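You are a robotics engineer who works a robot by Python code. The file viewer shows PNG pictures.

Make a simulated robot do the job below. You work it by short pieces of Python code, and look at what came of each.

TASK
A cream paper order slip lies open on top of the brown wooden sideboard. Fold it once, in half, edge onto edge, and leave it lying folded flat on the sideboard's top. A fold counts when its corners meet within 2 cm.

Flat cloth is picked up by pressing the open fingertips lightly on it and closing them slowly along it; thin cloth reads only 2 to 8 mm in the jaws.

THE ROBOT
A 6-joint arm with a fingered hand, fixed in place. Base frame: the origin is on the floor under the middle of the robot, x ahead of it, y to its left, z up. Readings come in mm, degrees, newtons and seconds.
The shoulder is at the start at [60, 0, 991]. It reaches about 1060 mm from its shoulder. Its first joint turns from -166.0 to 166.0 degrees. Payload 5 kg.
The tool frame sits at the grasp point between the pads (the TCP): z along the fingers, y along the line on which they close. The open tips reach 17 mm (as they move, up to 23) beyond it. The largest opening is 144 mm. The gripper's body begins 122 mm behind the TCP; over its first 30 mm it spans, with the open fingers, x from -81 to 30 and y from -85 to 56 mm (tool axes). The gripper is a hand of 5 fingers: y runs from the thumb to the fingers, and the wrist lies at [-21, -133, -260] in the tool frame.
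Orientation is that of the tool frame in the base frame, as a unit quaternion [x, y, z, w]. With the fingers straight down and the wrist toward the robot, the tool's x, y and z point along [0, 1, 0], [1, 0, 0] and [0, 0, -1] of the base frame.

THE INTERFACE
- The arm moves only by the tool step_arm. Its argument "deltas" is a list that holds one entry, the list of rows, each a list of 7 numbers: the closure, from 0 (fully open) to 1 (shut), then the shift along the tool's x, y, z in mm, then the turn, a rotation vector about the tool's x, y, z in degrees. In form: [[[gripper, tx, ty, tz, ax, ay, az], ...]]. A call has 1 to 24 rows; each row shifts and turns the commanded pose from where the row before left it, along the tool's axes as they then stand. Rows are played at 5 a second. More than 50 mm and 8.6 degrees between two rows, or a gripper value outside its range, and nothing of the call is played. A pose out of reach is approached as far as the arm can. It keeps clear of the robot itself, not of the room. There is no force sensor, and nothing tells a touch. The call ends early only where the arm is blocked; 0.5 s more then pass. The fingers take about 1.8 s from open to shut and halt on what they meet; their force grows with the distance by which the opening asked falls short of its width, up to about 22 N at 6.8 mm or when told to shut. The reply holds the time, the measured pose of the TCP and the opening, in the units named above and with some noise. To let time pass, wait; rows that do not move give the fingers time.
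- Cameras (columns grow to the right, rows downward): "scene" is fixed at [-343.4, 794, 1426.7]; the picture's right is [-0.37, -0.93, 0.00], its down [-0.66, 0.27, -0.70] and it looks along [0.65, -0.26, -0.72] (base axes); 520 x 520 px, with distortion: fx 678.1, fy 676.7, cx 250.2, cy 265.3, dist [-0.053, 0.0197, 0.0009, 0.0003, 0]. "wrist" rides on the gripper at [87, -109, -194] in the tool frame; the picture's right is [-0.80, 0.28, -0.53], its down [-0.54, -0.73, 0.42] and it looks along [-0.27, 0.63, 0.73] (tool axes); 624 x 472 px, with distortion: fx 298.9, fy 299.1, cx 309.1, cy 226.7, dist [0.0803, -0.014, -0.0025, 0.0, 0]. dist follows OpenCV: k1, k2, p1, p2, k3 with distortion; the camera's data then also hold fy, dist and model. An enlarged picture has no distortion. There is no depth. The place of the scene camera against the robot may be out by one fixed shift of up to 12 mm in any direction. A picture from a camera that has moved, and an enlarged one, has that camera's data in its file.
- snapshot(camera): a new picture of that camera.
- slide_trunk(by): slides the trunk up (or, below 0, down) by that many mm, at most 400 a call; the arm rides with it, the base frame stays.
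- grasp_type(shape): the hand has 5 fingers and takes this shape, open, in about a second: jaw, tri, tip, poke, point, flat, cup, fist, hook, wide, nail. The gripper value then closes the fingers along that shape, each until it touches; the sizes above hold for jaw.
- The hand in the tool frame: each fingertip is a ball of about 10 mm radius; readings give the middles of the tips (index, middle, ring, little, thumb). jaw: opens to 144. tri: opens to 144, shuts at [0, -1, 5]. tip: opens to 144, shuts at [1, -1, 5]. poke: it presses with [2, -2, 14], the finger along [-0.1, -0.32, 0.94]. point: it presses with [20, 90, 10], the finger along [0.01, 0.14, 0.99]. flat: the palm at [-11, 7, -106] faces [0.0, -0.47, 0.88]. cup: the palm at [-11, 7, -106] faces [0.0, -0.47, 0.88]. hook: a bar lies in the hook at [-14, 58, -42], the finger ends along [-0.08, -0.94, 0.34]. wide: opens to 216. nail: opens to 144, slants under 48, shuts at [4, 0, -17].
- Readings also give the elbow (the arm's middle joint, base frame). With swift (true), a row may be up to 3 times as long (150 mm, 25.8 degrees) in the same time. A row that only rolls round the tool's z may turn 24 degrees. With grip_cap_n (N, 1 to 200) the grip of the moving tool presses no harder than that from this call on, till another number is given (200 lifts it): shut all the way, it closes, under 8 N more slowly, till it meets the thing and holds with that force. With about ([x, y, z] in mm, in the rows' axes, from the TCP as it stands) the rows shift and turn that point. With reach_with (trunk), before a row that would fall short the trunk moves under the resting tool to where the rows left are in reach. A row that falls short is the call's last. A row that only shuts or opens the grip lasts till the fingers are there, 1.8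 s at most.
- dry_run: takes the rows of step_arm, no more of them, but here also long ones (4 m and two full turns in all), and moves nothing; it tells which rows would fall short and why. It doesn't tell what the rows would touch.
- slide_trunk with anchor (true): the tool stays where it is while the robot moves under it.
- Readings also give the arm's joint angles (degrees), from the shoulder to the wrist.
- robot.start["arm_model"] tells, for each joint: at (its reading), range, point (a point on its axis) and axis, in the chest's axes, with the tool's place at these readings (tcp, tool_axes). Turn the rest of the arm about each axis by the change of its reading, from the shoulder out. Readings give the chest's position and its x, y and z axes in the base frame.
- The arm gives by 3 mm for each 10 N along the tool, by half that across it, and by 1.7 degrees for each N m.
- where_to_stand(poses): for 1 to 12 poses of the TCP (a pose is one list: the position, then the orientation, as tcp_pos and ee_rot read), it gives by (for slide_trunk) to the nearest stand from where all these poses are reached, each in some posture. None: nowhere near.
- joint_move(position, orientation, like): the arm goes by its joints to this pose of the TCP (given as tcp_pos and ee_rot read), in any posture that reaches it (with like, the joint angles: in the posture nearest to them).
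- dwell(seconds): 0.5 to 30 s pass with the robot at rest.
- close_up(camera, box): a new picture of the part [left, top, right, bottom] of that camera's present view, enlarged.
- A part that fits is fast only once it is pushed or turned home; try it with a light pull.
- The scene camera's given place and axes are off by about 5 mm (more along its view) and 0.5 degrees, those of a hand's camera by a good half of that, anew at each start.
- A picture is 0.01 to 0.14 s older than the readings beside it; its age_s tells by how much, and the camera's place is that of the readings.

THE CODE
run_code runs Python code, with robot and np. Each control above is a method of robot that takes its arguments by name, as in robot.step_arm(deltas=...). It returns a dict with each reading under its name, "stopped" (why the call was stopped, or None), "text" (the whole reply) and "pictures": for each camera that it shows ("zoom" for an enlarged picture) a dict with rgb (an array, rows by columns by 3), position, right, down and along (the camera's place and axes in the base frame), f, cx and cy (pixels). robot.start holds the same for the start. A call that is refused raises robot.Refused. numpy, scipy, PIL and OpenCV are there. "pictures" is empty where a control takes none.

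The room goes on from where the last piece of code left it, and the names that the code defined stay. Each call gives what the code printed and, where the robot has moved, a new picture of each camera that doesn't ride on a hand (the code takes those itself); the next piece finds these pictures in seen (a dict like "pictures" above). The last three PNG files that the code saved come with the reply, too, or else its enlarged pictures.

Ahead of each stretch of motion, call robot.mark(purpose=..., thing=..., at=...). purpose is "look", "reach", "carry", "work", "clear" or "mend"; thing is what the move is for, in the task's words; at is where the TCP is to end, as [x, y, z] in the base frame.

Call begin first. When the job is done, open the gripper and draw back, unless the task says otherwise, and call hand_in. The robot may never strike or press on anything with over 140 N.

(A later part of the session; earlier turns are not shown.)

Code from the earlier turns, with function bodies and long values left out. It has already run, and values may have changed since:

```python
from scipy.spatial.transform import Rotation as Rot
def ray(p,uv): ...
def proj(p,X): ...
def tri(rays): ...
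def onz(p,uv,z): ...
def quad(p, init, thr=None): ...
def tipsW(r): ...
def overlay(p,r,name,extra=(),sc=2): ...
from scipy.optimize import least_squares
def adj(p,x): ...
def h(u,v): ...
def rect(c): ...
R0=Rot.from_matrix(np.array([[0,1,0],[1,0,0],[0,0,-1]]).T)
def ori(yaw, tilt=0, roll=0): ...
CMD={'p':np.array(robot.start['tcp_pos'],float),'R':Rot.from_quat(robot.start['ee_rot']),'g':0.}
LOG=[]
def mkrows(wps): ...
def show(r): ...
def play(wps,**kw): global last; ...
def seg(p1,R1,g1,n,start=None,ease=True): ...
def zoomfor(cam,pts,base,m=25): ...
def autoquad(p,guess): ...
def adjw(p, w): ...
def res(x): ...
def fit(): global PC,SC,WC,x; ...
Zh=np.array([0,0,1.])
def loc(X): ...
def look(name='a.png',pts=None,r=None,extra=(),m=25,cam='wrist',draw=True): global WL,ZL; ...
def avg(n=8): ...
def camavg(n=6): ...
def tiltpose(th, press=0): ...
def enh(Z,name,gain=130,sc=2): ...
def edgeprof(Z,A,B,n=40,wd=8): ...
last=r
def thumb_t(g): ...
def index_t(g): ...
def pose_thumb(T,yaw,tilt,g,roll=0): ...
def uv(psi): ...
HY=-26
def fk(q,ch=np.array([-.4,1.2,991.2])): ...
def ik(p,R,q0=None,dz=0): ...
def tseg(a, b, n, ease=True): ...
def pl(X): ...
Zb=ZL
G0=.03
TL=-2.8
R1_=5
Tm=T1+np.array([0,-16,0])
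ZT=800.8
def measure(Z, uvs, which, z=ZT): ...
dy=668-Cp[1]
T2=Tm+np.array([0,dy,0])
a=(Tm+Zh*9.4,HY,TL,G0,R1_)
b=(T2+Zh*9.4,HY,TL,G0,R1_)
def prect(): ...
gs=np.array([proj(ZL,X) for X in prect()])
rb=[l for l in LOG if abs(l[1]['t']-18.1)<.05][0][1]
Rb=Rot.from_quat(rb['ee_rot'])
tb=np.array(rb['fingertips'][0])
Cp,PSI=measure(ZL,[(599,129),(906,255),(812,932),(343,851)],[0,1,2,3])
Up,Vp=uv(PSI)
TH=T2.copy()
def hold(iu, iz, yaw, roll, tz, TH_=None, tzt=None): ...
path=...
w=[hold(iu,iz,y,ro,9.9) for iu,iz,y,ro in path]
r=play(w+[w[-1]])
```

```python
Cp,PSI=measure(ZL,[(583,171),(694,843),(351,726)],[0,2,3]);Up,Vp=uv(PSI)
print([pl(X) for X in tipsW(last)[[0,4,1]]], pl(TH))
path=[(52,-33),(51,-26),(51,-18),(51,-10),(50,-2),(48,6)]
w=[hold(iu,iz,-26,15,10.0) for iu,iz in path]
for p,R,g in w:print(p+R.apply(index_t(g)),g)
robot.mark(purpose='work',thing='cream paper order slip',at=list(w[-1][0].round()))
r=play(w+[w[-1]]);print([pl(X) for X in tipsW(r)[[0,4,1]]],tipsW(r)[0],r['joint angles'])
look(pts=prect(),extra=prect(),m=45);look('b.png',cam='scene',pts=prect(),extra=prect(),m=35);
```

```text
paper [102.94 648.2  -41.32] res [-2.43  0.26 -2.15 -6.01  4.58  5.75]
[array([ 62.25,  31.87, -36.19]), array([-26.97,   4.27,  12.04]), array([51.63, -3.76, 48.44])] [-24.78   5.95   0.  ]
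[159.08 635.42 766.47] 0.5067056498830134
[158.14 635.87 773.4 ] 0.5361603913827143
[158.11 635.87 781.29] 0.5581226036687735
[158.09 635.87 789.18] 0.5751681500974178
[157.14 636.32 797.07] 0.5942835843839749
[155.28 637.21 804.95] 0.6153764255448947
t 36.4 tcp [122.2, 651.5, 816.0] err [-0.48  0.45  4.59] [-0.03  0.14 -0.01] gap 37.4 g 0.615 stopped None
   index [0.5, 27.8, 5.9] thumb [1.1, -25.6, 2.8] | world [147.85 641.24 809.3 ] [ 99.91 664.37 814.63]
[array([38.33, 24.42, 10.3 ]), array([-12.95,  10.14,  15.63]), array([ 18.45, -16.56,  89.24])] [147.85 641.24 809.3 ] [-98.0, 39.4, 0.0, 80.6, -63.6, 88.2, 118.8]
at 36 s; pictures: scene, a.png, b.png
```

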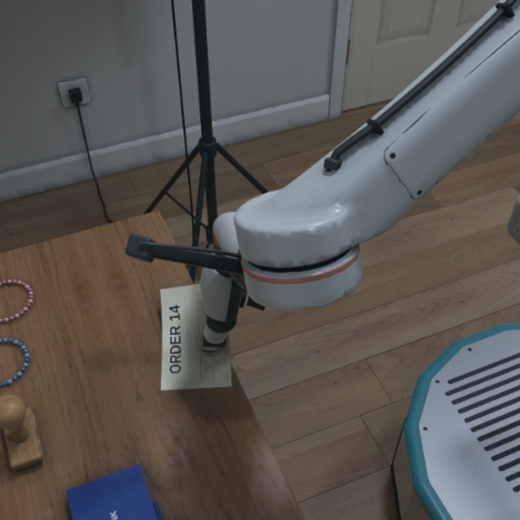

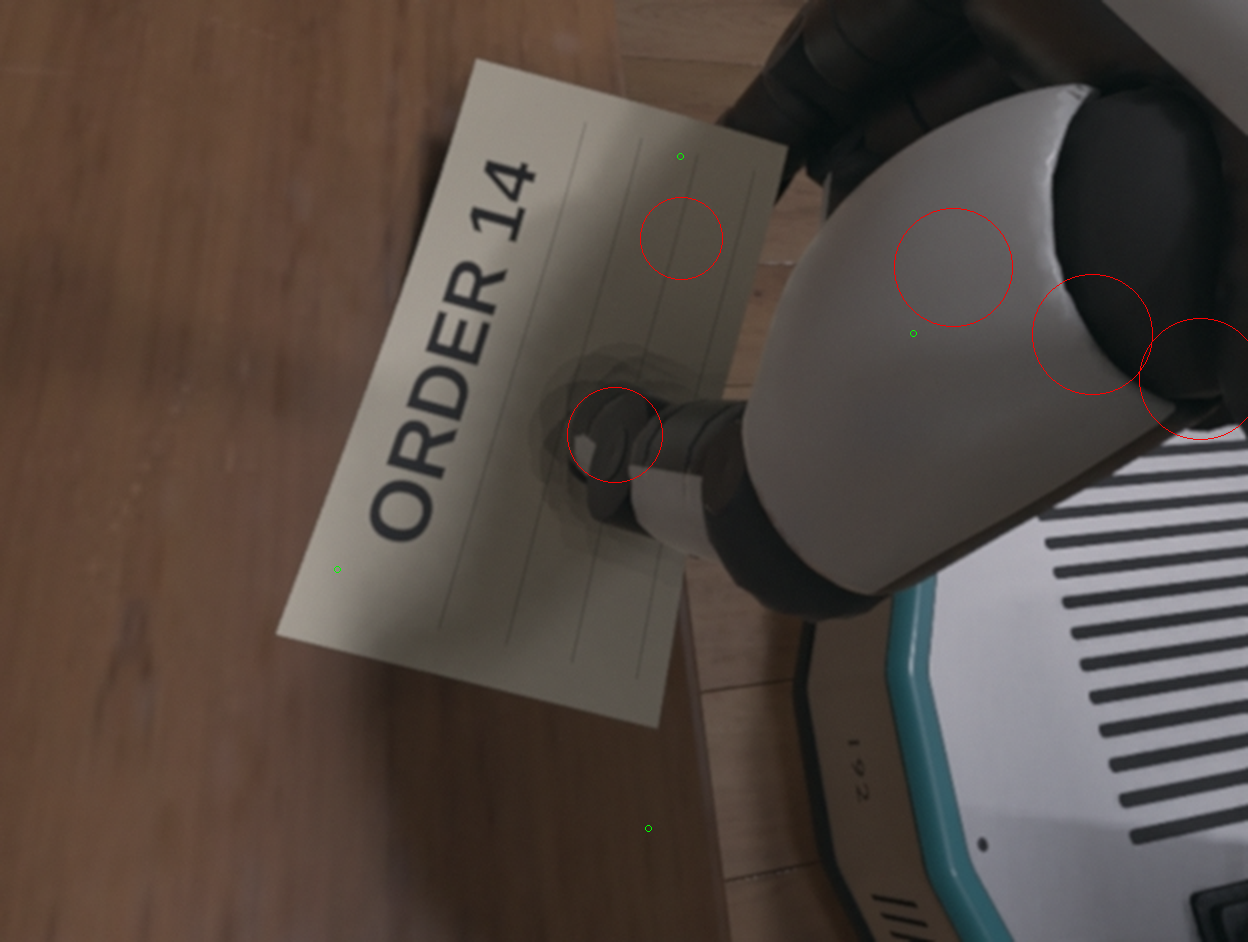

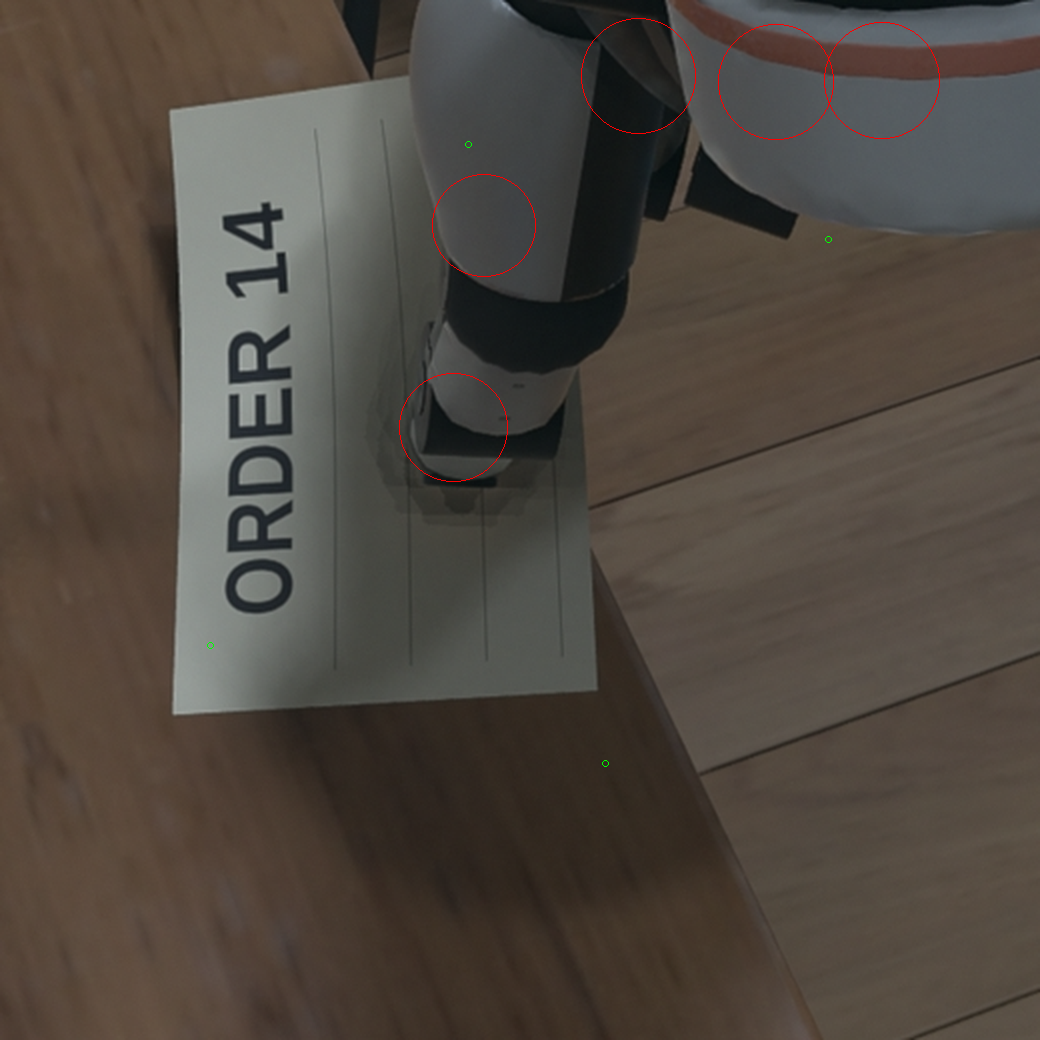

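```python
Zs=ZL
def two(m=40,pts=None,draw=True,extra=()):
    global ZWr,ZSc
    ZWr=look('a.png',pts=pts,m=m,draw=draw,extra=extra);ZSc=look('b.png',cam='scene',pts=pts,m=m*.8,draw=draw,extra=extra)
Zw=look('a.png',pts=prect(),m=45)
PSI=-21
Cp,PSI=measure(Zw,[(658,728),(275,634)],[2,3]);Up,Vp=uv(PSI)
print('scene',measure(Zs,[(598,690),(172,715)],[2,3]))
print([pl(X) for X in tipsW(last)[[0,4,1]]], pl(TH))
def onv(Z,q,v):
    o,d=ray(Z,h(*q));s=(v-(o-Cp)@Vp)/(d@Vp);X=o+d*s;return pl(X)-[0,0,ZT-799]
X,e=tri([ray(Zw,h(476,58)),ray(Zs,h(170,110))]);print(pl(X),e)
print(onv(Zw,(788,147),-38.1))
# near long edge traced in the wrist picture
print([onv(Zw,q,-38.1) for q in[(775,200),(750,290),(724,395),(686,560),(658,728)]])
print(last['text'])
```

```text
paper [118.25 673.39 -18.48] res [-0.05 -0.15  0.05  0.15]
paper [117.18 673.3  -18.42] res [-0.02 -0.05  0.02  0.05]
scene (array([117.18, 673.3 , 799.  ]), np.float64(-18.42105538216421))
[array([ 38.27, -21.11,  10.3 ]), array([-14.53, -14.38,  15.63]), array([  4.04, -51.16,  89.24])] [-27.06 -13.64   0.  ]
[60.54 39.37 23.8 ] [np.float64(0.20516149265704223), np.float64(0.20516149265714115)]
[ 59.78 -38.1   29.14]
[array([ 46.7 , -38.1 ,  24.99]), array([ 26.47, -38.1 ,  15.95]), array([  2.95, -38.1 ,   8.35]), array([-31.6 , -38.1 ,  -0.44]), array([-63.44, -38.1 ,  -0.57])]
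t: 36.4
tcp_pos: [122.2, 651.5, 816.0]
ee_rot: [0.842, 0.523, 0.101, -0.087]
finger_gap: 37.4
shape: tip
fingertips: [[0.5, 27.8, 5.9], [-12.3, -5.4, -78.0], [-34.7, -9.0, -88.0], [-51.8, -10.1, -95.3], [1.1, -25.6, 2.8]]
joint angles: [-98.0, 39.4, 0.0, 80.6, -63.6, 88.2, 118.8]
elbow: [29.2, 252.8, 1238.5]
joints allow a turn about the tool's z of: [100.0, -100.0]
trunk travel left (down, up): [-400.0, 190.0]
chest position: [-0.5, 1.2, 991.3]
chest axes: [[1.0, 0.0, 0.0005], [0.0, 1.0, -0.002], [-0.0005, 0.002, 1.0]]
at 36 s; pictures: a.png
```

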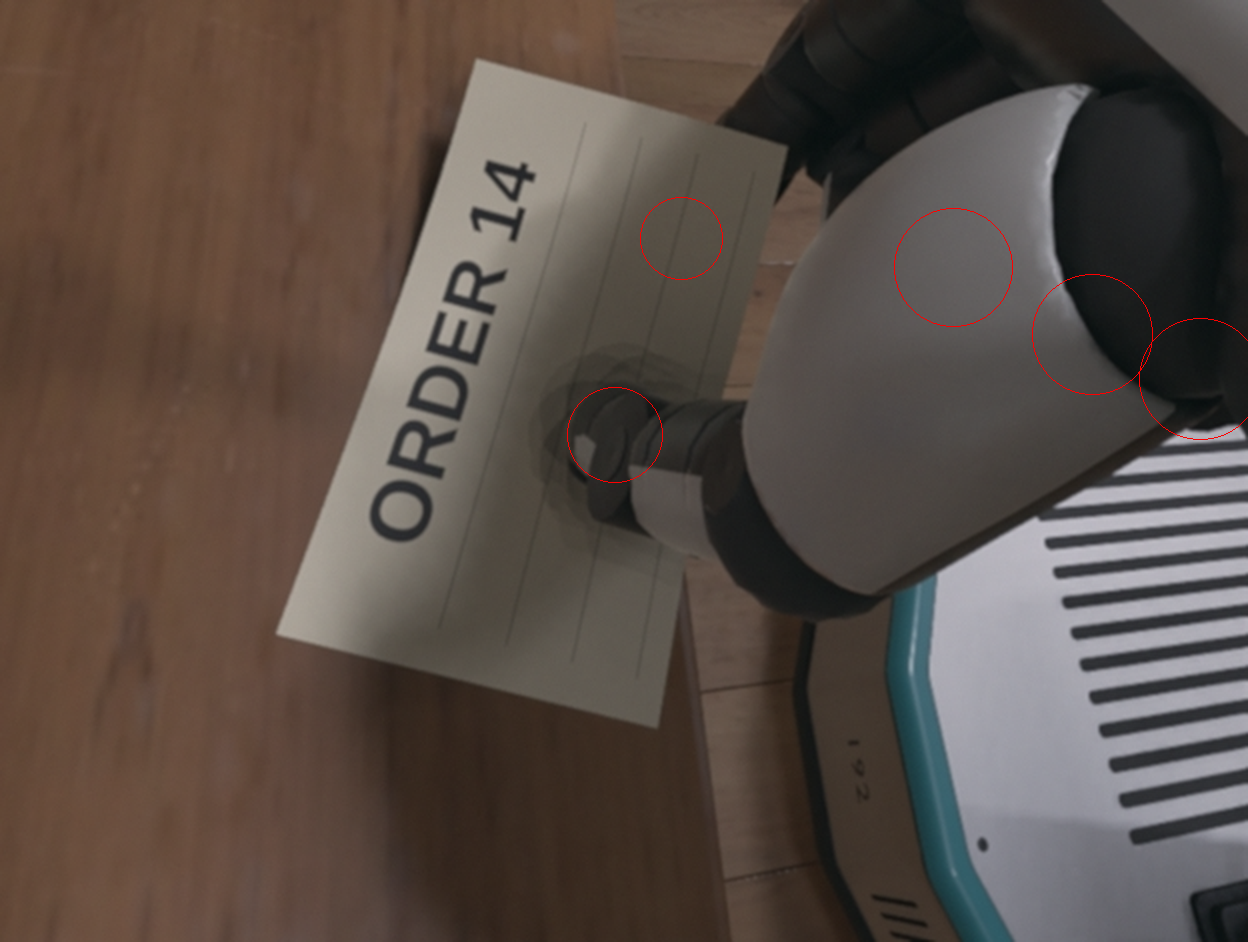

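```python
def W(u,v,z): return Cp+u*Up+v*Vp+Zh*z
def by_thumb(u,v,z,yaw,tilt,roll,g,tt):
    R=ori(yaw,tilt,roll);return (W(u,v,z)-R.apply(tt),R,g)
def angles(R):
    M=R0.inv()
    def f(x):return (ori(*x).inv()*R).as_rotvec()
    return least_squares(f,[-20,0,10]).x
print(angles(CMD['R']))
tt=np.array([.5,-26.5,3.8]);g=CMD['g']
path=[(-14.5,-14,12.8,-26,-2,15),(-15,-12.5,13.3,-24.5,-7,14.5),(-17,-9,13.6,-22,-11,14),(-20,-5,13.8,-20,-15,13),(-22,-2,14,-18.5,-19,12),(-22,-2,14,-18.5,-19,12)]
w=[by_thumb(*q,g,tt) for q in path]
robot.mark(purpose='work',thing='cream paper order slip',at=list(w[-1][0].round()))
r=play(w)
def rep(r): print('index',pl(tipsW(r)[0]),'thumb',pl(tipsW(r)[4]),'middle',r['fingertips'][1],r['joint angles'])
rep(r)
def box(): return np.array([W(u,v,z) for u in(-70,50) for v in(-40,40) for z in(0,65)])
two(m=10,pts=box(),extra=prect()[2:])
```

```text
[-26.     2.37  15.  ]
t 38.1 tcp [118.9, 669.0, 826.8] err [-0.09 -0.68  1.76] [0.13 0.01 0.02] gap 38.9 g 0.615 stopped None
   index [0.5, 27.8, 5.9] thumb [0.0, -30.2, 3.2] | world [146.13 661.7  830.43] [ 92.97 678.38 814.07]
index [30.15 -2.25 31.43] thumb [-25.55  -3.29  15.07] middle [-12.2, -6.3, -69.5] [-103.8, 51.3, 0.0, 66.8, -87.1, 109.9, 102.7]
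at 38 s; pictures: scene, a.png, b.png
```

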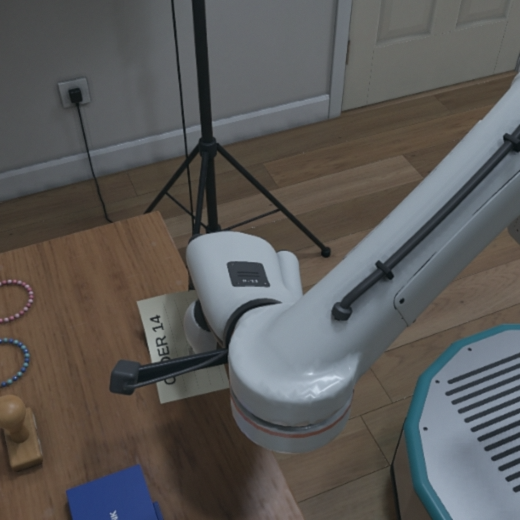

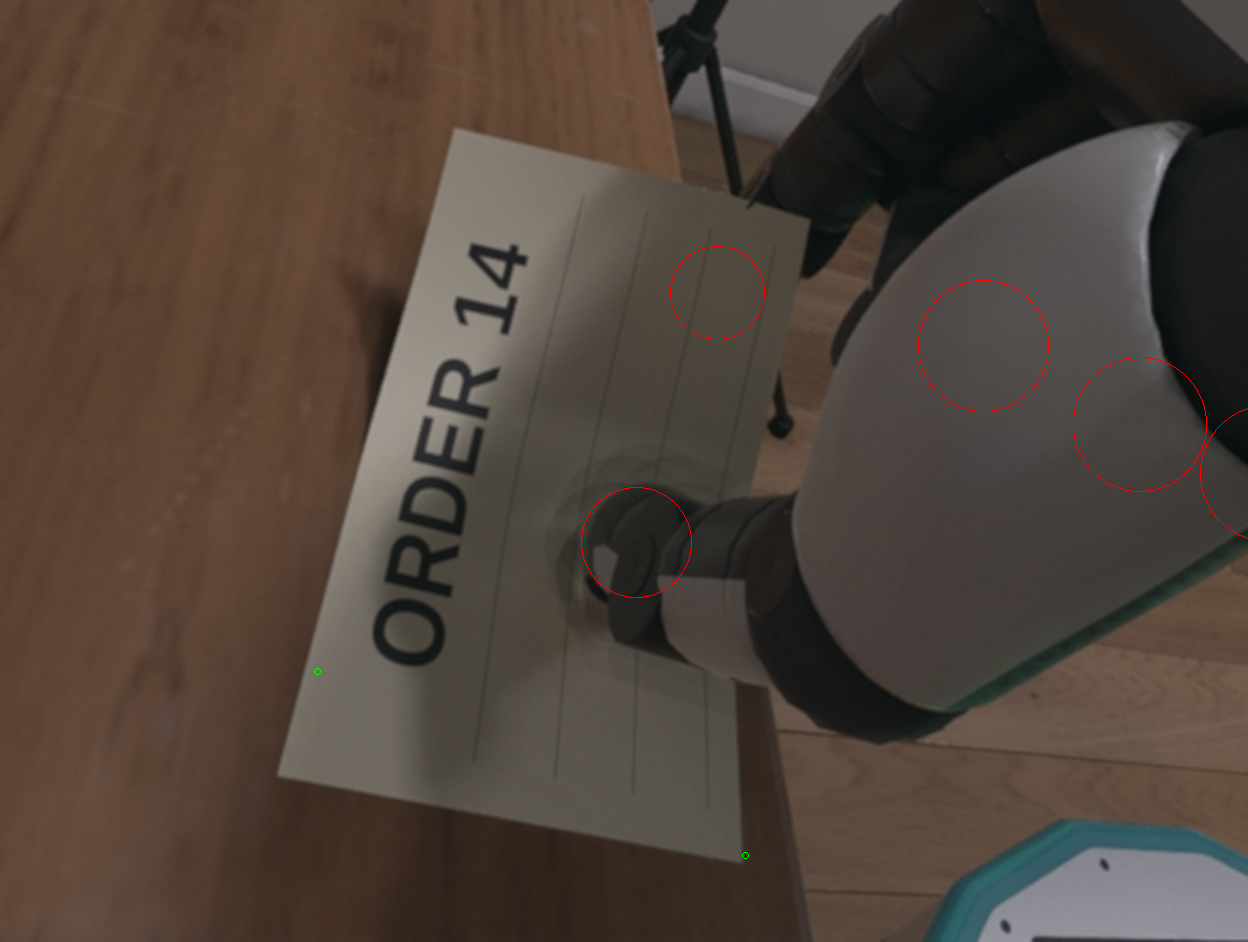

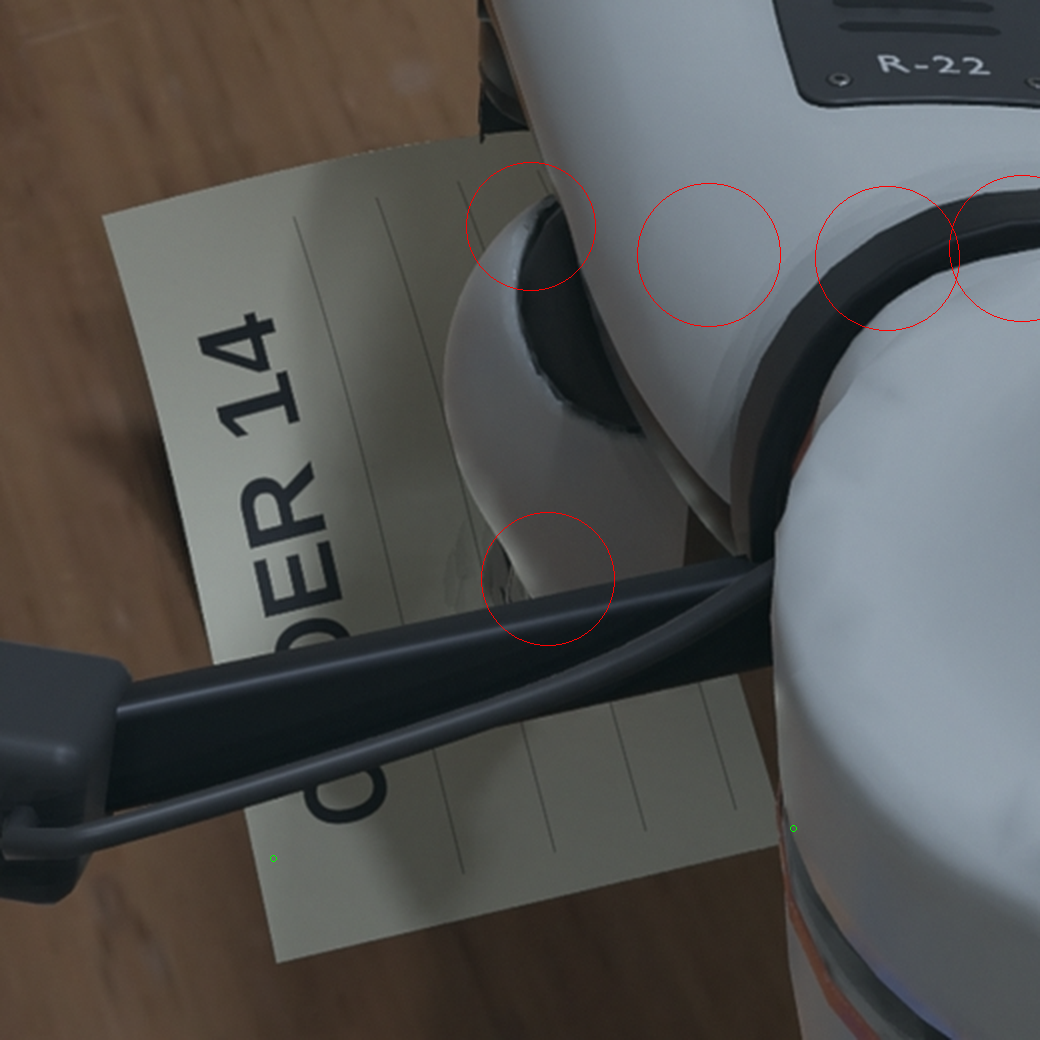

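```python
Cp,PSI=measure(ZWr,[(741,863),(277,776)],[2,3]);Up,Vp=uv(PSI)
print(pl(tri([ray(ZWr,h(277,776)),ray(ZSc,h(276,963))])[0]))
rep(last)
X,e=tri([ray(ZWr,h(454,127)),ray(ZSc,h(102,216))]);print('far corner',pl(X),e)
for nm,a,b in[('line1 top',(583,196),(294,216)),('line2 top',(647,211),(377,198)),('line3 top',(711,228),(459,182)),('4 top',(471,252),(200,345)),('line1 bot',(474,761),(463,873)),('line4 bot',(708,809),(735,808))]:
    X,e=tri([ray(ZWr,h(*a)),ray(ZSc,h(*b))]);print(nm,pl(X),e[0].round(1))
print('near corner',onv(ZWr,(810,219),-38.1),onv(ZWr,(810,219),-34))
for l in LOG:print(round(l[0]['g'],3),l[1]['t'],l[1]['finger_gap'],l[1]['fingertips'][0],l[1]['fingertips'][4],l[1]['fingertips'][1:4])
```

```text
paper [112.23 688.47  -6.79] res [-0.03 -0.26  0.03  0.26]
[-63.74  38.25   1.63]
index [ 36.82 -22.58  31.43] thumb [-17.93 -12.3   15.07] middle [-12.2, -6.3, -69.5] [-103.8, 51.3, 0.0, 66.8, -87.1, 109.9, 102.7]
far corner [47.64 41.29 41.91] [np.float64(0.24233070973060758), np.float64(0.2423307097306434)]
line1 top [38.76 13.08 42.89] 0.2
line2 top [35.43  0.63 47.02] 0.0
line3 top [ 31.74 -11.63  51.01] 0.0
4 top [30.64 30.41 26.91] 0.6
line1 bot [-56.84   9.49   3.02] 0.5
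line4 bot [-56.96 -31.2    3.25] 0.3
near corner [ 51.73 -38.1   45.65] [ 43.1  -34.    51.59]
0.62 3.0 58.2 [1.2, 35.0, 5.2] [0.4, -40.6, 3.9] [[-11.9, -5.2, -68.2], [-35.5, -8.9, -80.0], [-51.9, -12.2, -87.7]]
0.77 5.5 33.8 [-0.3, 26.1, 5.2] [-0.3, -27.8, 4.7] [[-11.9, -5.1, -67.2], [-35.2, -9.3, -78.4], [-51.9, -12.2, -87.7]]
0.77 6.4 34.1 [-0.3, 26.1, 5.2] [-0.3, -27.8, 4.7] [[-11.9, -5.1, -67.2], [-35.2, -9.3, -78.4], [-51.9, -12.2, -87.7]]
0.77 7.0 34.2 [-0.3, 26.1, 5.2] [-0.3, -27.8, 4.7] [[-11.9, -5.1, -67.2], [-35.2, -9.3, -78.4], [-51.9, -12.2, -87.7]]
0.77 7.7 36.0 [0.4, 27.2, 5.0] [-0.3, -27.8, 4.7] [[-11.9, -5.1, -67.2], [-35.2, -9.3, -78.4], [-51.9, -12.2, -87.7]]
0.87 9.7 16.3 [0.9, 17.1, 5.3] [-0.3, -19.3, 4.6] [[-11.4, -4.0, -69.8], [-35.1, -9.7, -80.3], [-50.9, -11.6, -88.2]]
0.77 11.0 36.0 [-0.3, 28.2, 4.3] [-0.3, -25.4, 4.2] [[-12.8, -5.1, -66.4], [-34.9, -9.8, -79.1], [-51.5, -11.8, -88.0]]
0.77 11.7 30.9 [1.5, 26.0, 5.7] [0.7, -25.6, 3.8] [[-12.8, -5.1, -66.4], [-34.9, -9.8, -79.1], [-51.6, -10.5, -87.5]]
0.77 12.4 34.7 [0.0, 27.0, 5.6] [-0.2, -27.6, 3.8] [[-12.8, -5.1, -66.4], [-34.9, -9.8, -79.1], [-52.1, -11.7, -88.3]]
0.35 14.9 93.7 [0.3, 57.0, 6.4] [-0.9, -57.8, 3.5] [[-13.1, -4.8, -66.4], [-34.9, -9.8, -79.1], [-52.1, -11.7, -88.3]]
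0.35 15.8 93.7 [0.3, 57.0, 6.4] [0.2, -56.7, 4.4] [[-13.1, -4.8, -66.4], [-34.9, -9.8, -79.1], [-52.1, -11.7, -88.3]]
0.35 18.1 95.4 [0.3, 57.0, 6.4] [0.6, -58.4, 4.5] [[-13.1, -4.8, -66.4], [-34.9, -9.8, -79.1], [-52.1, -11.7, -88.3]]
0.03 20.5 134.6 [0.3, 78.4, 4.6] [-0.2, -81.4, 3.2] [[-13.1, -4.8, -66.4], [-34.9, -9.8, -79.1], [-52.1, -11.7, -88.3]]
0.03 21.4 134.5 [0.3, 78.4, 4.6] [-0.2, -81.4, 3.2] [[-13.1, -4.8, -66.4], [-34.9, -9.8, -79.1], [-52.1, -11.7, -88.3]]
0.03 22.7 131.6 [0.3, 78.4, 4.6] [1.3, -78.7, 4.6] [[-13.1, -4.8, -66.4], [-34.9, -9.8, -79.1], [-52.1, -11.7, -88.3]]
0.03 26.7 129.8 [0.3, 78.4, 4.6] [-0.1, -77.6, 3.0] [[-13.1, -4.8, -66.4], [-34.9, -9.8, -79.1], [-52.1, -11.7, -88.3]]
0.432 34.5 81.1 [0.2, 50.9, 5.6] [-0.5, -54.2, 4.1] [[-12.3, -5.2, -66.8], [-34.9, -9.8, -79.1], [-51.3, -12.2, -87.5]]
0.615 36.4 37.4 [0.5, 27.8, 5.9] [1.1, -25.6, 2.8] [[-12.3, -5.4, -78.0], [-34.7, -9.0, -88.0], [-51.8, -10.1, -95.3]]
0.615 38.1 38.9 [0.5, 27.8, 5.9] [0.0, -30.2, 3.2] [[-12.2, -6.3, -69.5], [-35.3, -10.3, -79.7], [-52.2, -11.9, -88.8]]
at 38 s; pictures: none, as the robot has not moved
```

```python
tt=np.array([0,-30.2,3.2]);g=CMD['g']
print(pl(tipsW(last)[4]))
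robot.mark(purpose='work',thing='cream paper order slip',at=list(by_thumb(-20,-3,15,1,-15,10,g,tt)[0].round()))
r=play([by_thumb(-18,-12,12.0,-18.5,-18,12,g,tt)]*2);rep(r)
path=[(-18,-11,12.0,-15,-17,12),(-18.5,-9,12.0,-10.5,-16,11.5),(-19,-7,12.0,-6,-15,11),(-19.5,-5,12.0,-2,-15,10.5),(-20,-3,12.0,1,-15,10),(-20,-3,12.0,1,-15,10)]
r=play([by_thumb(*q,g,tt) for q in path]);rep(r)
two(m=10,pts=box(),extra=prect()[2:])
```

```text
[-17.93 -12.3   15.07]
t 38.5 tcp [116.5, 667.6, 826.6] err [-2.55 -1.65  3.29] [0.22 0.06 0.07] gap 38.9 g 0.615 stopped None
   index [0.5, 27.8, 5.9] thumb [1.2, -29.5, 3.8] | world [143.79 660.27 829.69] [ 91.49 678.06 814.3 ]
index [ 34.67 -24.28  30.69] thumb [-19.37 -12.8   15.3 ] middle [-12.2, -6.3, -69.5] [-103.5, 50.6, 0.0, 67.6, -85.8, 108.5, 103.6]
t 39.8 tcp [119.4, 686.8, 823.6] err [-0.98 -1.    1.74] [ 0.01 -0.02 -0.31] gap 38.7 g 0.615 stopped None
   index [0.5, 27.8, 5.9] thumb [-1.5, -29.2, 3.5] | world [147.69 688.96 825.29] [ 92.19 685.3  812.44]
index [35.15  4.67 26.29] thumb [-19.53  -5.52  13.44] middle [-12.2, -6.3, -69.5] [-102.2, 41.8, 0.0, 81.6, -81.7, 84.5, 105.8]
at 40 s; pictures: scene, a.png, b.png
```

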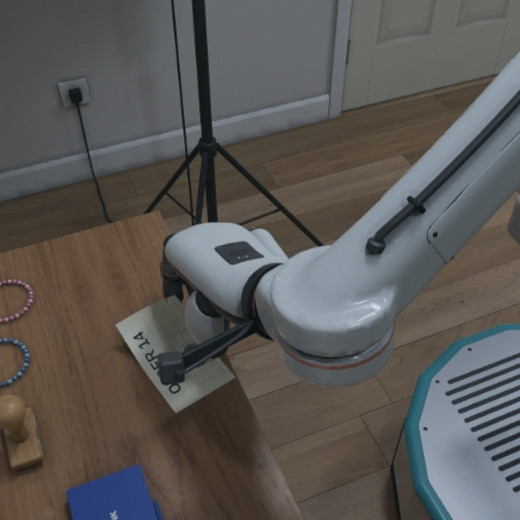

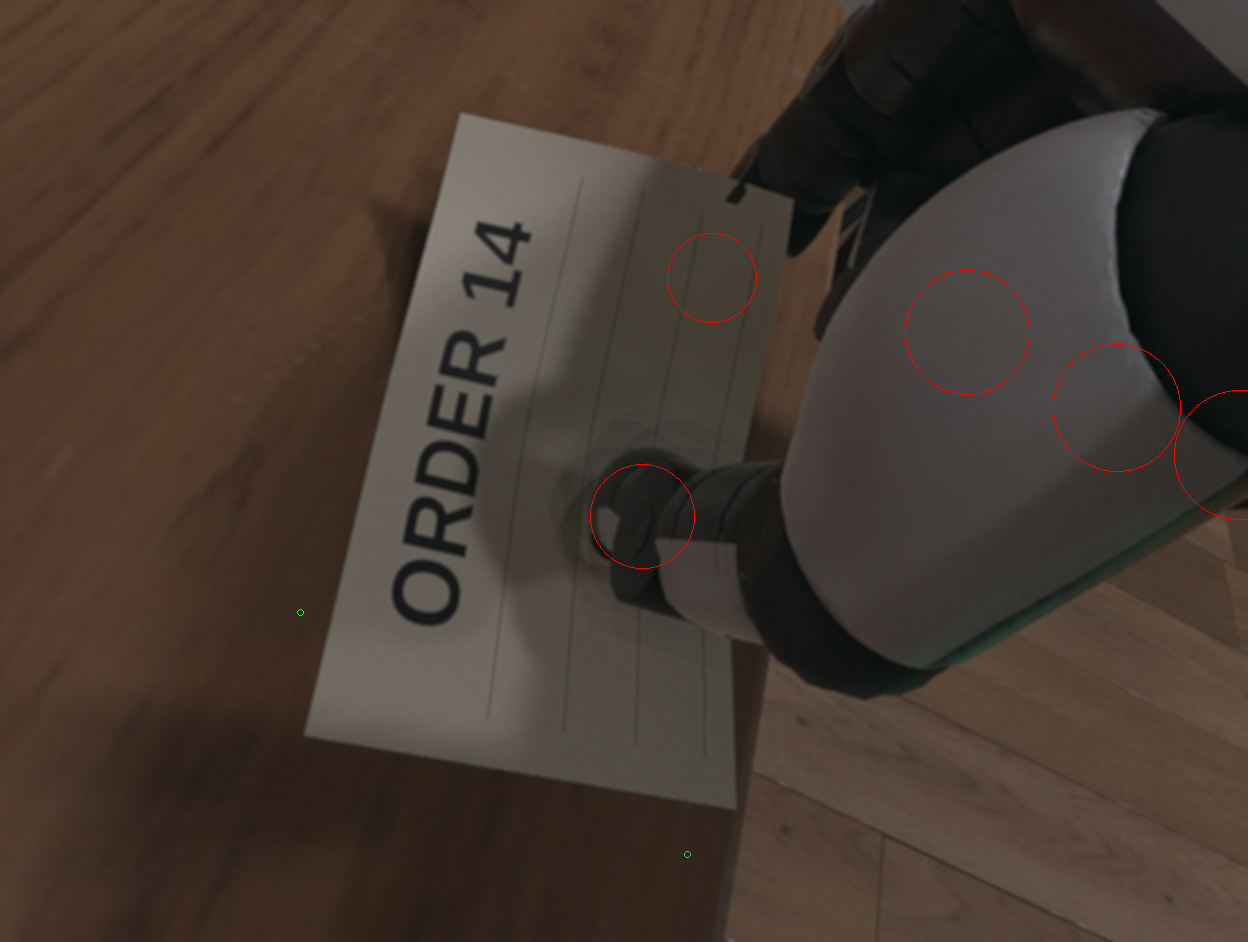

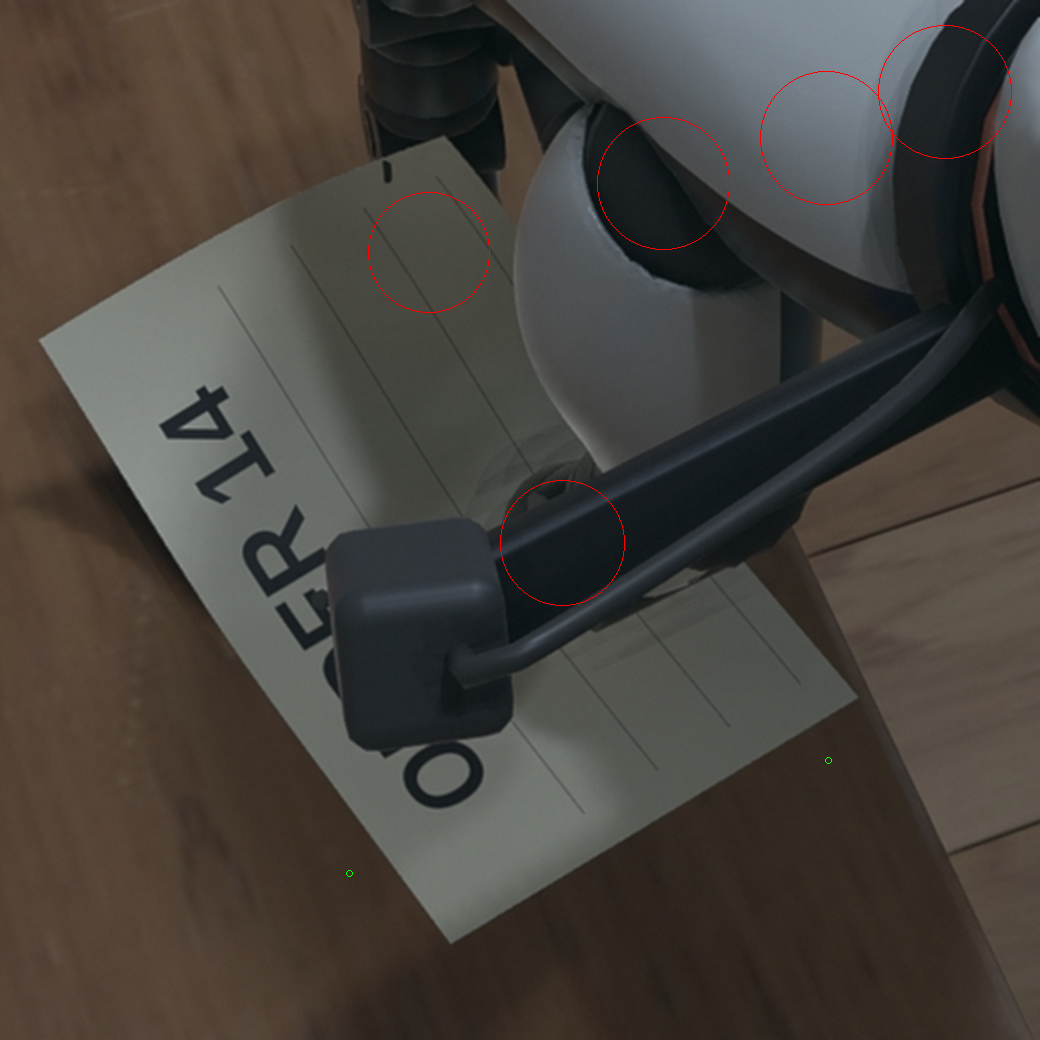

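```python
Cold,PSIold=Cp.copy(),PSI
PSI=12
Cp,PSI=measure(ZWr,[(737,809),(304,736)],[2,3]);Up,Vp=uv(PSI)
rep(last)
for nm,a,b in[('far corner',(461,112),(38,340)),('near corner',(795,199),(444,136)),('l1 top',(583,177),(218,286)),('l2 top',(643,190),(291,244)),('l3 top',(703,206),(364,208)),('l4 top',(763,224),(436,176)),
   ('l1 bot',(488,717),(585,814)),('l2 bot',(563,732),(657,770)),('l3 bot',(636,745),(729,727)),('l4 bot',(706,758),(801,684)),('c2',(737,809),(858,697)),('c3',(304,736),(451,943))]:
    X,e=tri([ray(ZWr,h(*a)),ray(ZSc,h(*b))]);print(nm,pl(X),e[0].round(1))
```

```text
paper [107.55 702.77  13.93] res [ 0.02 -0.09 -0.02  0.09]
index [ 35.63 -23.07  26.29] thumb [-19.12 -13.26  13.44] middle [-12.2, -6.3, -69.5] [-102.2, 41.8, 0.0, 81.6, -81.7, 84.5, 105.8]
far corner [49.94 40.87 35.85] 0.2
near corner [ 28.64 -24.52  61.14] 0.7
l1 top [41.7  12.59 36.99] 0.5
l2 top [39.35  0.1  40.99] 0.7
l3 top [ 35.63 -11.9   45.35] 0.7
l4 top [ 30.74 -23.2   50.27] 0.6
l1 bot [-51.22   5.34  -8.75] 0.5
l2 bot [-52.08  -8.14  -7.16] 0.2
l3 bot [-52.51 -21.89  -6.27] 0.0
l4 bot [-53.08 -35.6   -5.23] 0.1
c2 [-61.39 -41.03  -3.85] 0.1
c3 [-63.11  37.11  -0.07] 0.7
at 40 s; pictures: none, as the robot has not moved
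```

```python
def thumb_t(g): return np.array([0,-83.5+72*g,2.8+2.*g])
robot.mark(purpose='mend',thing='cream paper order slip',at=list(W(0,0,26).round()))
path=[(-19,-13,15,1,-11,9,.59),(-19,-13,15.5,1.5,-7,8,.54),(-19,-13,16,2,-4,7,.48),(-19,-13,16.5,3,-2,6,.42),(-19,-13,17,4,-1.5,5,.37),(-19,-13,18,5,-2,4,.35),(-20,-12,23,6,-3,3,.35)]
w=[by_thumb(u,v,z,y,t,ro,g,thumb_t(g)) for u,v,z,y,t,ro,g in path]
GP=.69
w+=seg(W(1,0,27),ori(PSI,-.5,0),GP,6,start=w[-1])
w+=[w[-1]]
print(robot.dry_run(deltas=[mkrows(w)])['text'].split('\n')[0])
r=play(w);rep(r)
two(m=30,pts=prect(),extra=prect())
```

```text
every row is in reach
t 43.1 tcp [107.2, 702.0, 827.2] err [-1.33 -1.01  1.2 ] [ 0.16  0.12 -0.45] gap 44.6 g 0.69 stopped None
   index [1.0, 30.3, 6.0] thumb [-0.1, -31.0, 4.4] | world [136.33 710.51 821.38] [ 77.22 694.22 822.61]
index [29.8   0.59 22.38] thumb [-31.5   -1.    23.61] middle [-11.8, -5.4, -67.9] [-96.9, 41.4, 0.0, 74.3, -63.2, 77.0, 79.3]
at 43 s; pictures: scene, a.png, b.png
```

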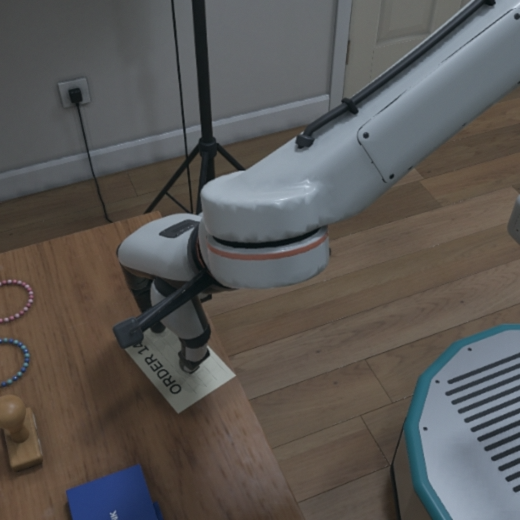

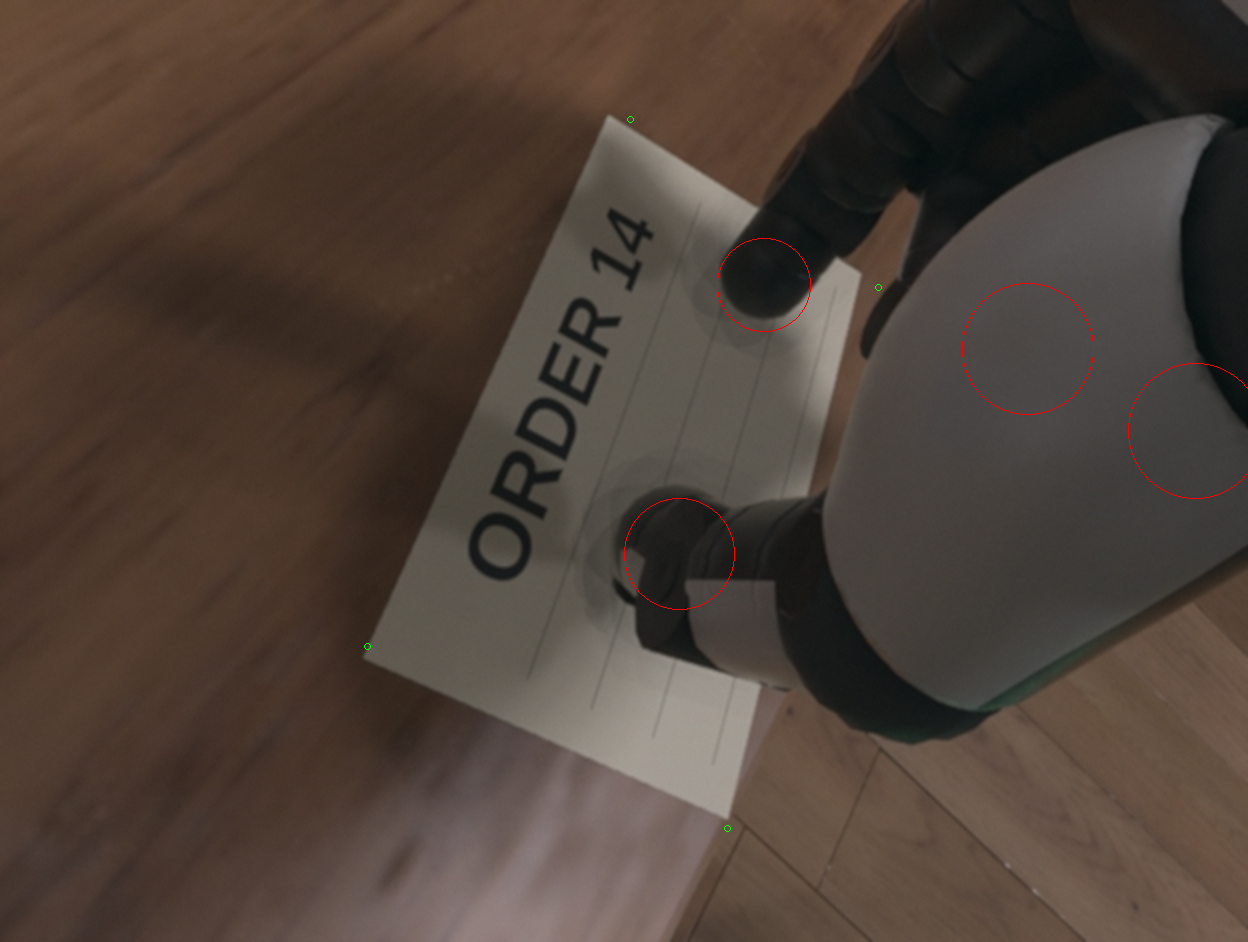

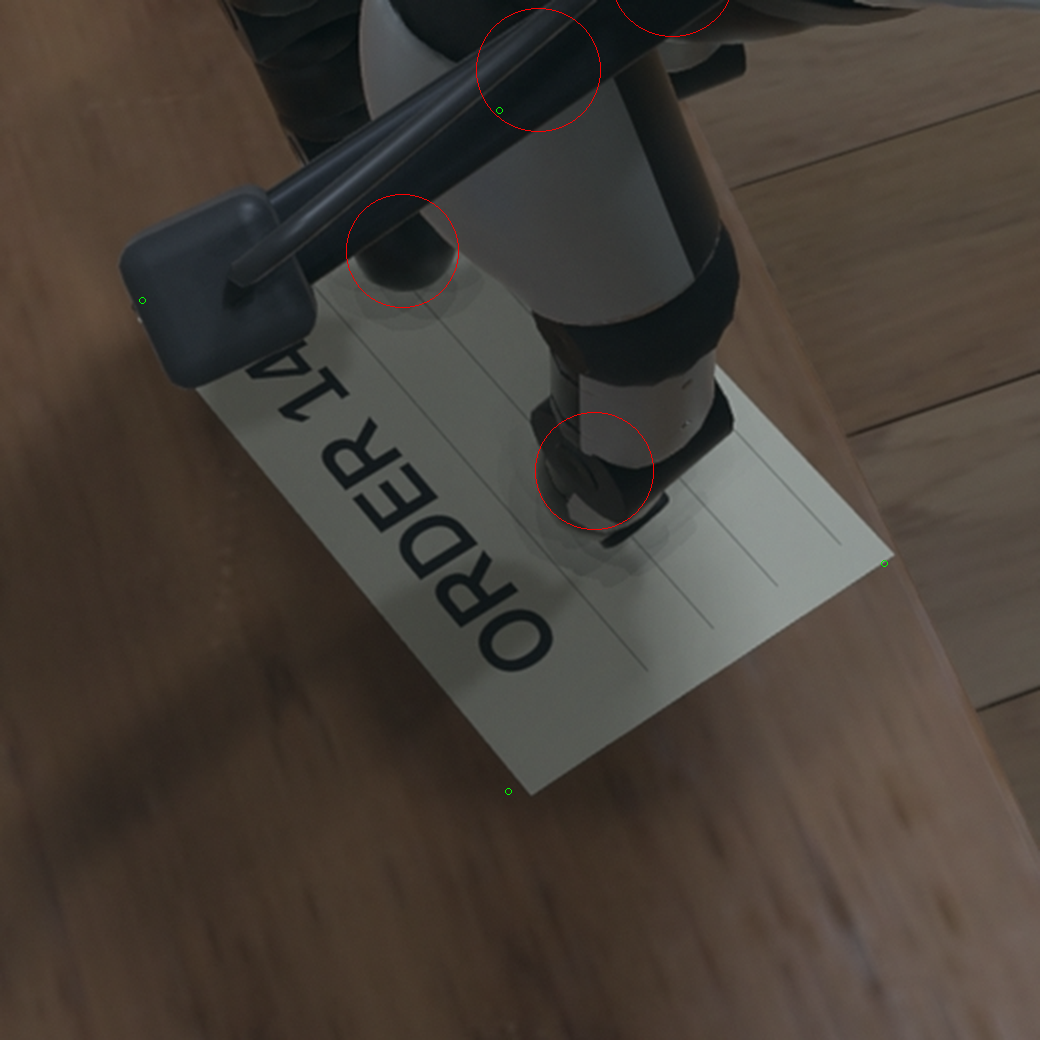

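```python
Cp,PSI=measure(ZWr,[(609,115),(861,273),(729,820),(363,657)],[0,1,2,3]);Up,Vp=uv(PSI)
rep(last)
off=np.array([1.2,1.0,0])
robot.mark(purpose='reach',thing='cream paper order slip',at=list(W(0,0,18).round()))
Rg=ori(PSI,-1.1,0)
w=[(W(.5,-1,z)+off,Rg,GP) for z in(22,17.5,14.5,13.5,13.5)]
r=play(w);rep(r)
robot.mark(purpose='work',thing='cream paper order slip',at=list(W(0,0,18).round()))
w=[(CMD['p'],Rg,g) for g in(.715,.74,.765,.765)]
r=play(w);rep(r)
two(m=30,pts=prect(),extra=prect())
```

```text
paper [106.42 705.34  16.37] res [ 0.15  0.4   0.31 -0.29 -0.15 -0.11 -0.32  0.  ]
index [30.16 -3.47 22.38] thumb [-31.15  -2.44  23.61] middle [-11.8, -5.4, -67.9] [-96.9, 41.4, 0.0, 74.3, -63.2, 77.0, 79.3]
t 44.3 tcp [107.4, 706.1, 817.0] err [-0.98  0.57  4.5 ] [ 0.46  0.48 -0.04] gap 45.7 g 0.69 stopped None
   index [0.1, 32.0, 6.2] thumb [-0.8, -33.9, 4.3] | world [138.12 715.31 811.16] [ 75.15 695.8  812.31]
index [33.22  0.62 12.16] thumb [-32.69  -0.34  13.31] middle [-11.7, -4.3, -67.6] [-96.8, 41.6, 0.0, 75.5, -63.3, 74.0, 80.2]
t 46.3 tcp [106.4, 706.0, 816.5] err [-1.98  0.47  4.  ] [ 0.18  0.11 -0.05] gap 37.3 g 0.765 stopped None
   index [0.6, 23.8, 5.1] thumb [0.2, -27.0, 3.2] | world [129.13 713.33 811.78] [ 80.5  698.58 812.87]
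index [24.05  1.26 12.78] thumb [-26.78   0.82  13.87] middle [-13.3, -6.1, -69.1] [-96.9, 41.8, 0.0, 75.3, -63.5, 74.2, 80.1]
at 46 s; pictures: scene, a.png, b.png
```

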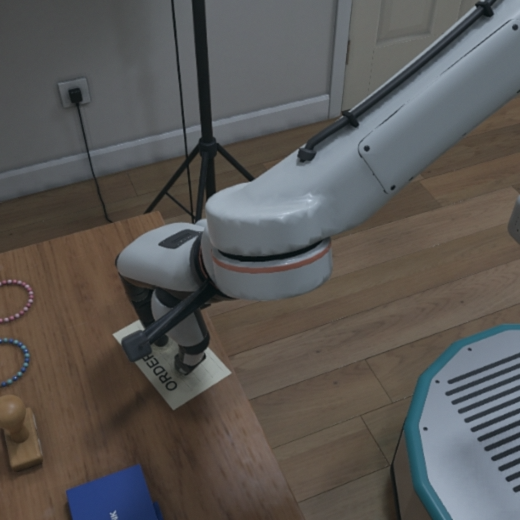

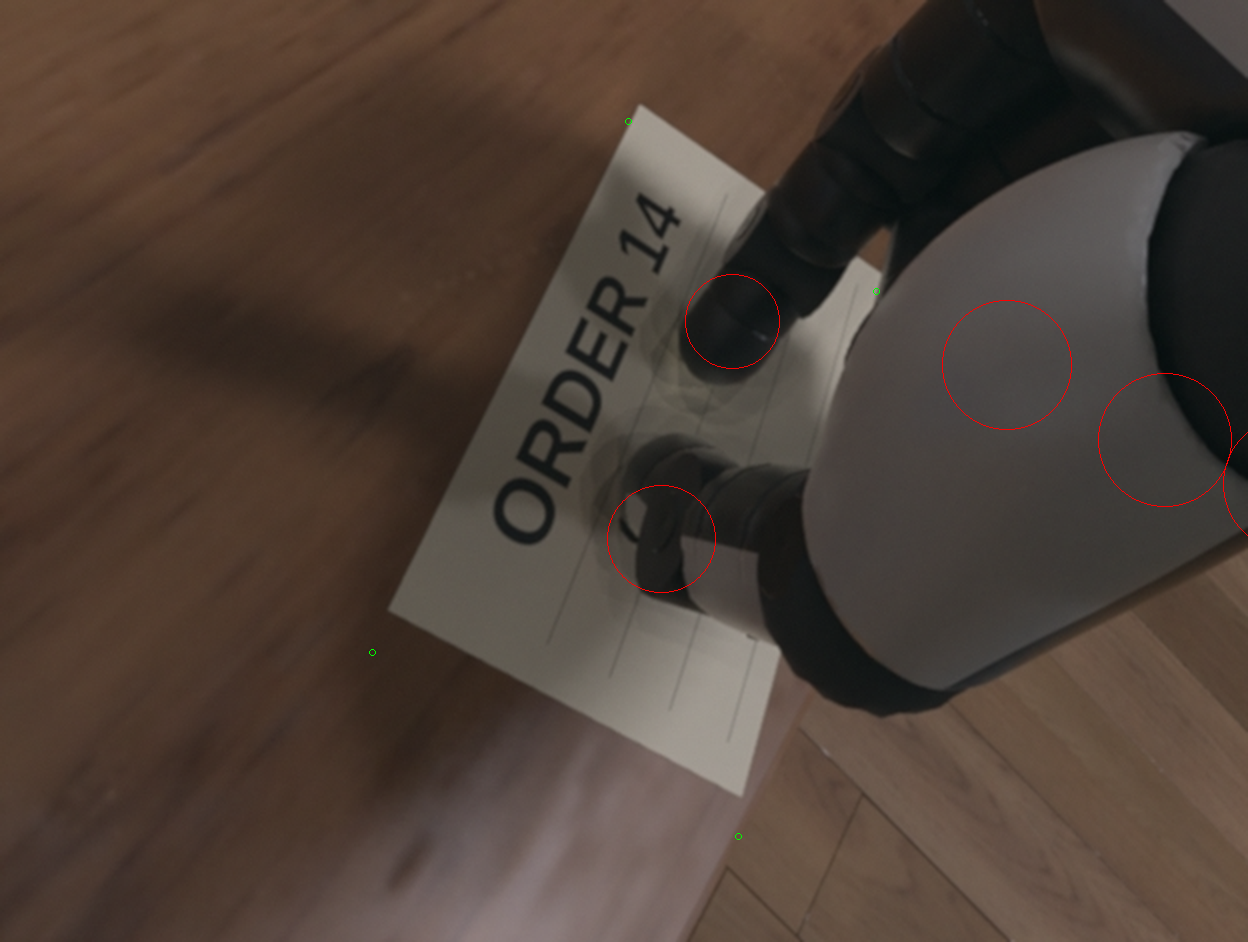

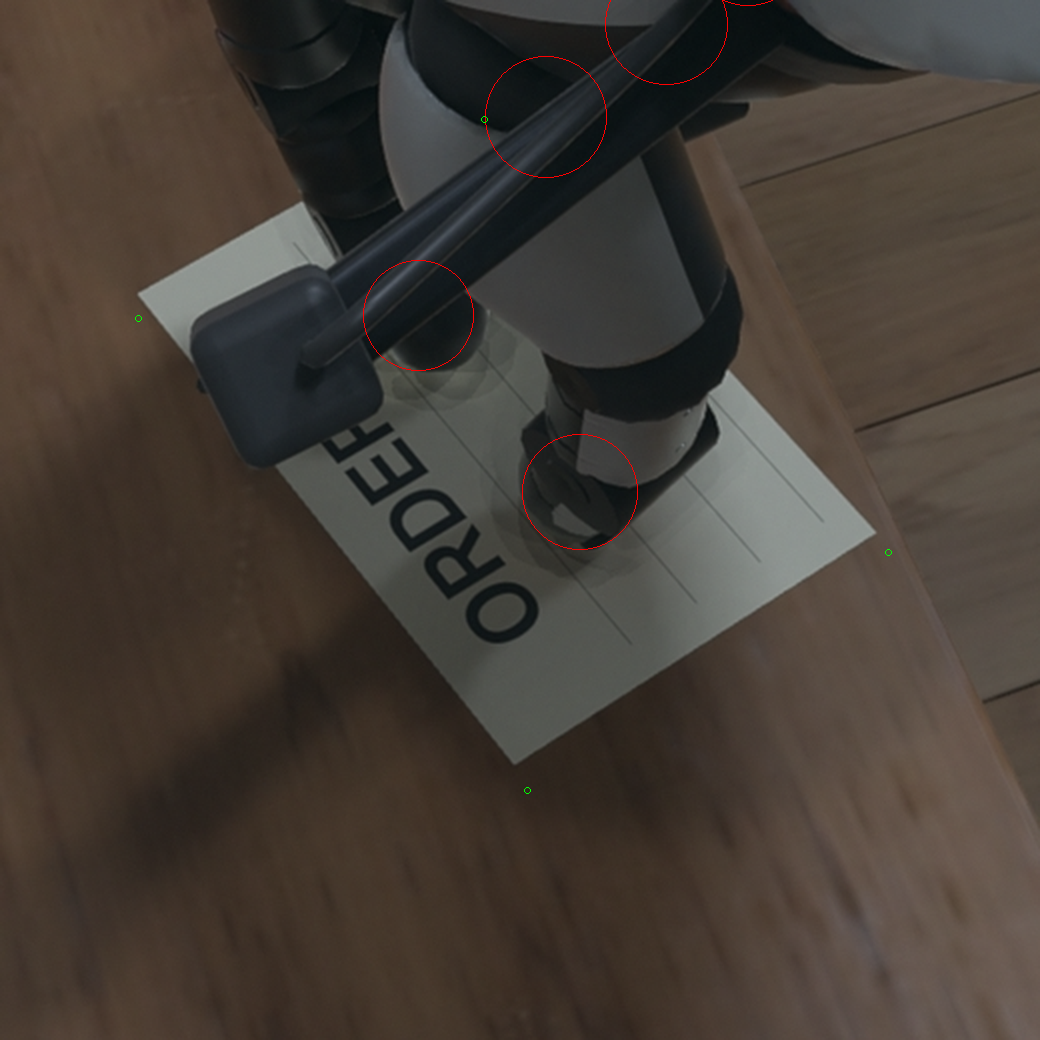

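```python
Cp,PSI=measure(ZWr,[(639,104),(742,797),(388,609)],[0,2,3]);Up,Vp=uv(PSI)
print(measure(ZSc,[(138,294),(876,533),(514,765)],[0,2,3]))
GW=.42
robot.mark(purpose='mend',thing='cream paper order slip',at=list(W(0,0,17).round()))
p0=CMD['p']+Zh*10;Rg=ori(PSI,-.8,0)
w=[(p0,CMD['R'],CMD['g'])]*2+seg(W(1,-1,23)+off,Rg,GW,4,start=(p0,CMD['R'],CMD['g']))+[(W(1,-1,23)+off,Rg,GW)]
r=play(w);rep(r)
two(m=30,pts=prect(),extra=prect())
```

```text
paper [112.58 707.5   15.77] res [ 0.42  0.24 -0.11 -0.31 -0.31  0.07]
paper [111.66 704.95  15.6 ] res [ 0.26  0.19 -0.13 -0.25 -0.13  0.06]
(array([111.66, 704.95, 799.  ]), np.float64(15.602465261957944))
t 48.3 tcp [111.3, 709.0, 823.2] err [-3.72  1.19  1.2 ] [ 0.11  0.23 -0.17] gap 79.4 g 0.42 stopped None
   index [-0.2, 52.0, 6.4] thumb [0.0, -53.0, 3.7] | world [161.42 723.13 817.42] [ 60.38 694.47 818.86]
index [51.25  1.77 18.42] thumb [-53.78   1.65  19.86] middle [-10.9, -5.8, -67.1] [-96.3, 41.7, 0.0, 74.4, -63.3, 75.1, 78.9]
at 48 s; pictures: scene, a.png, b.png
```

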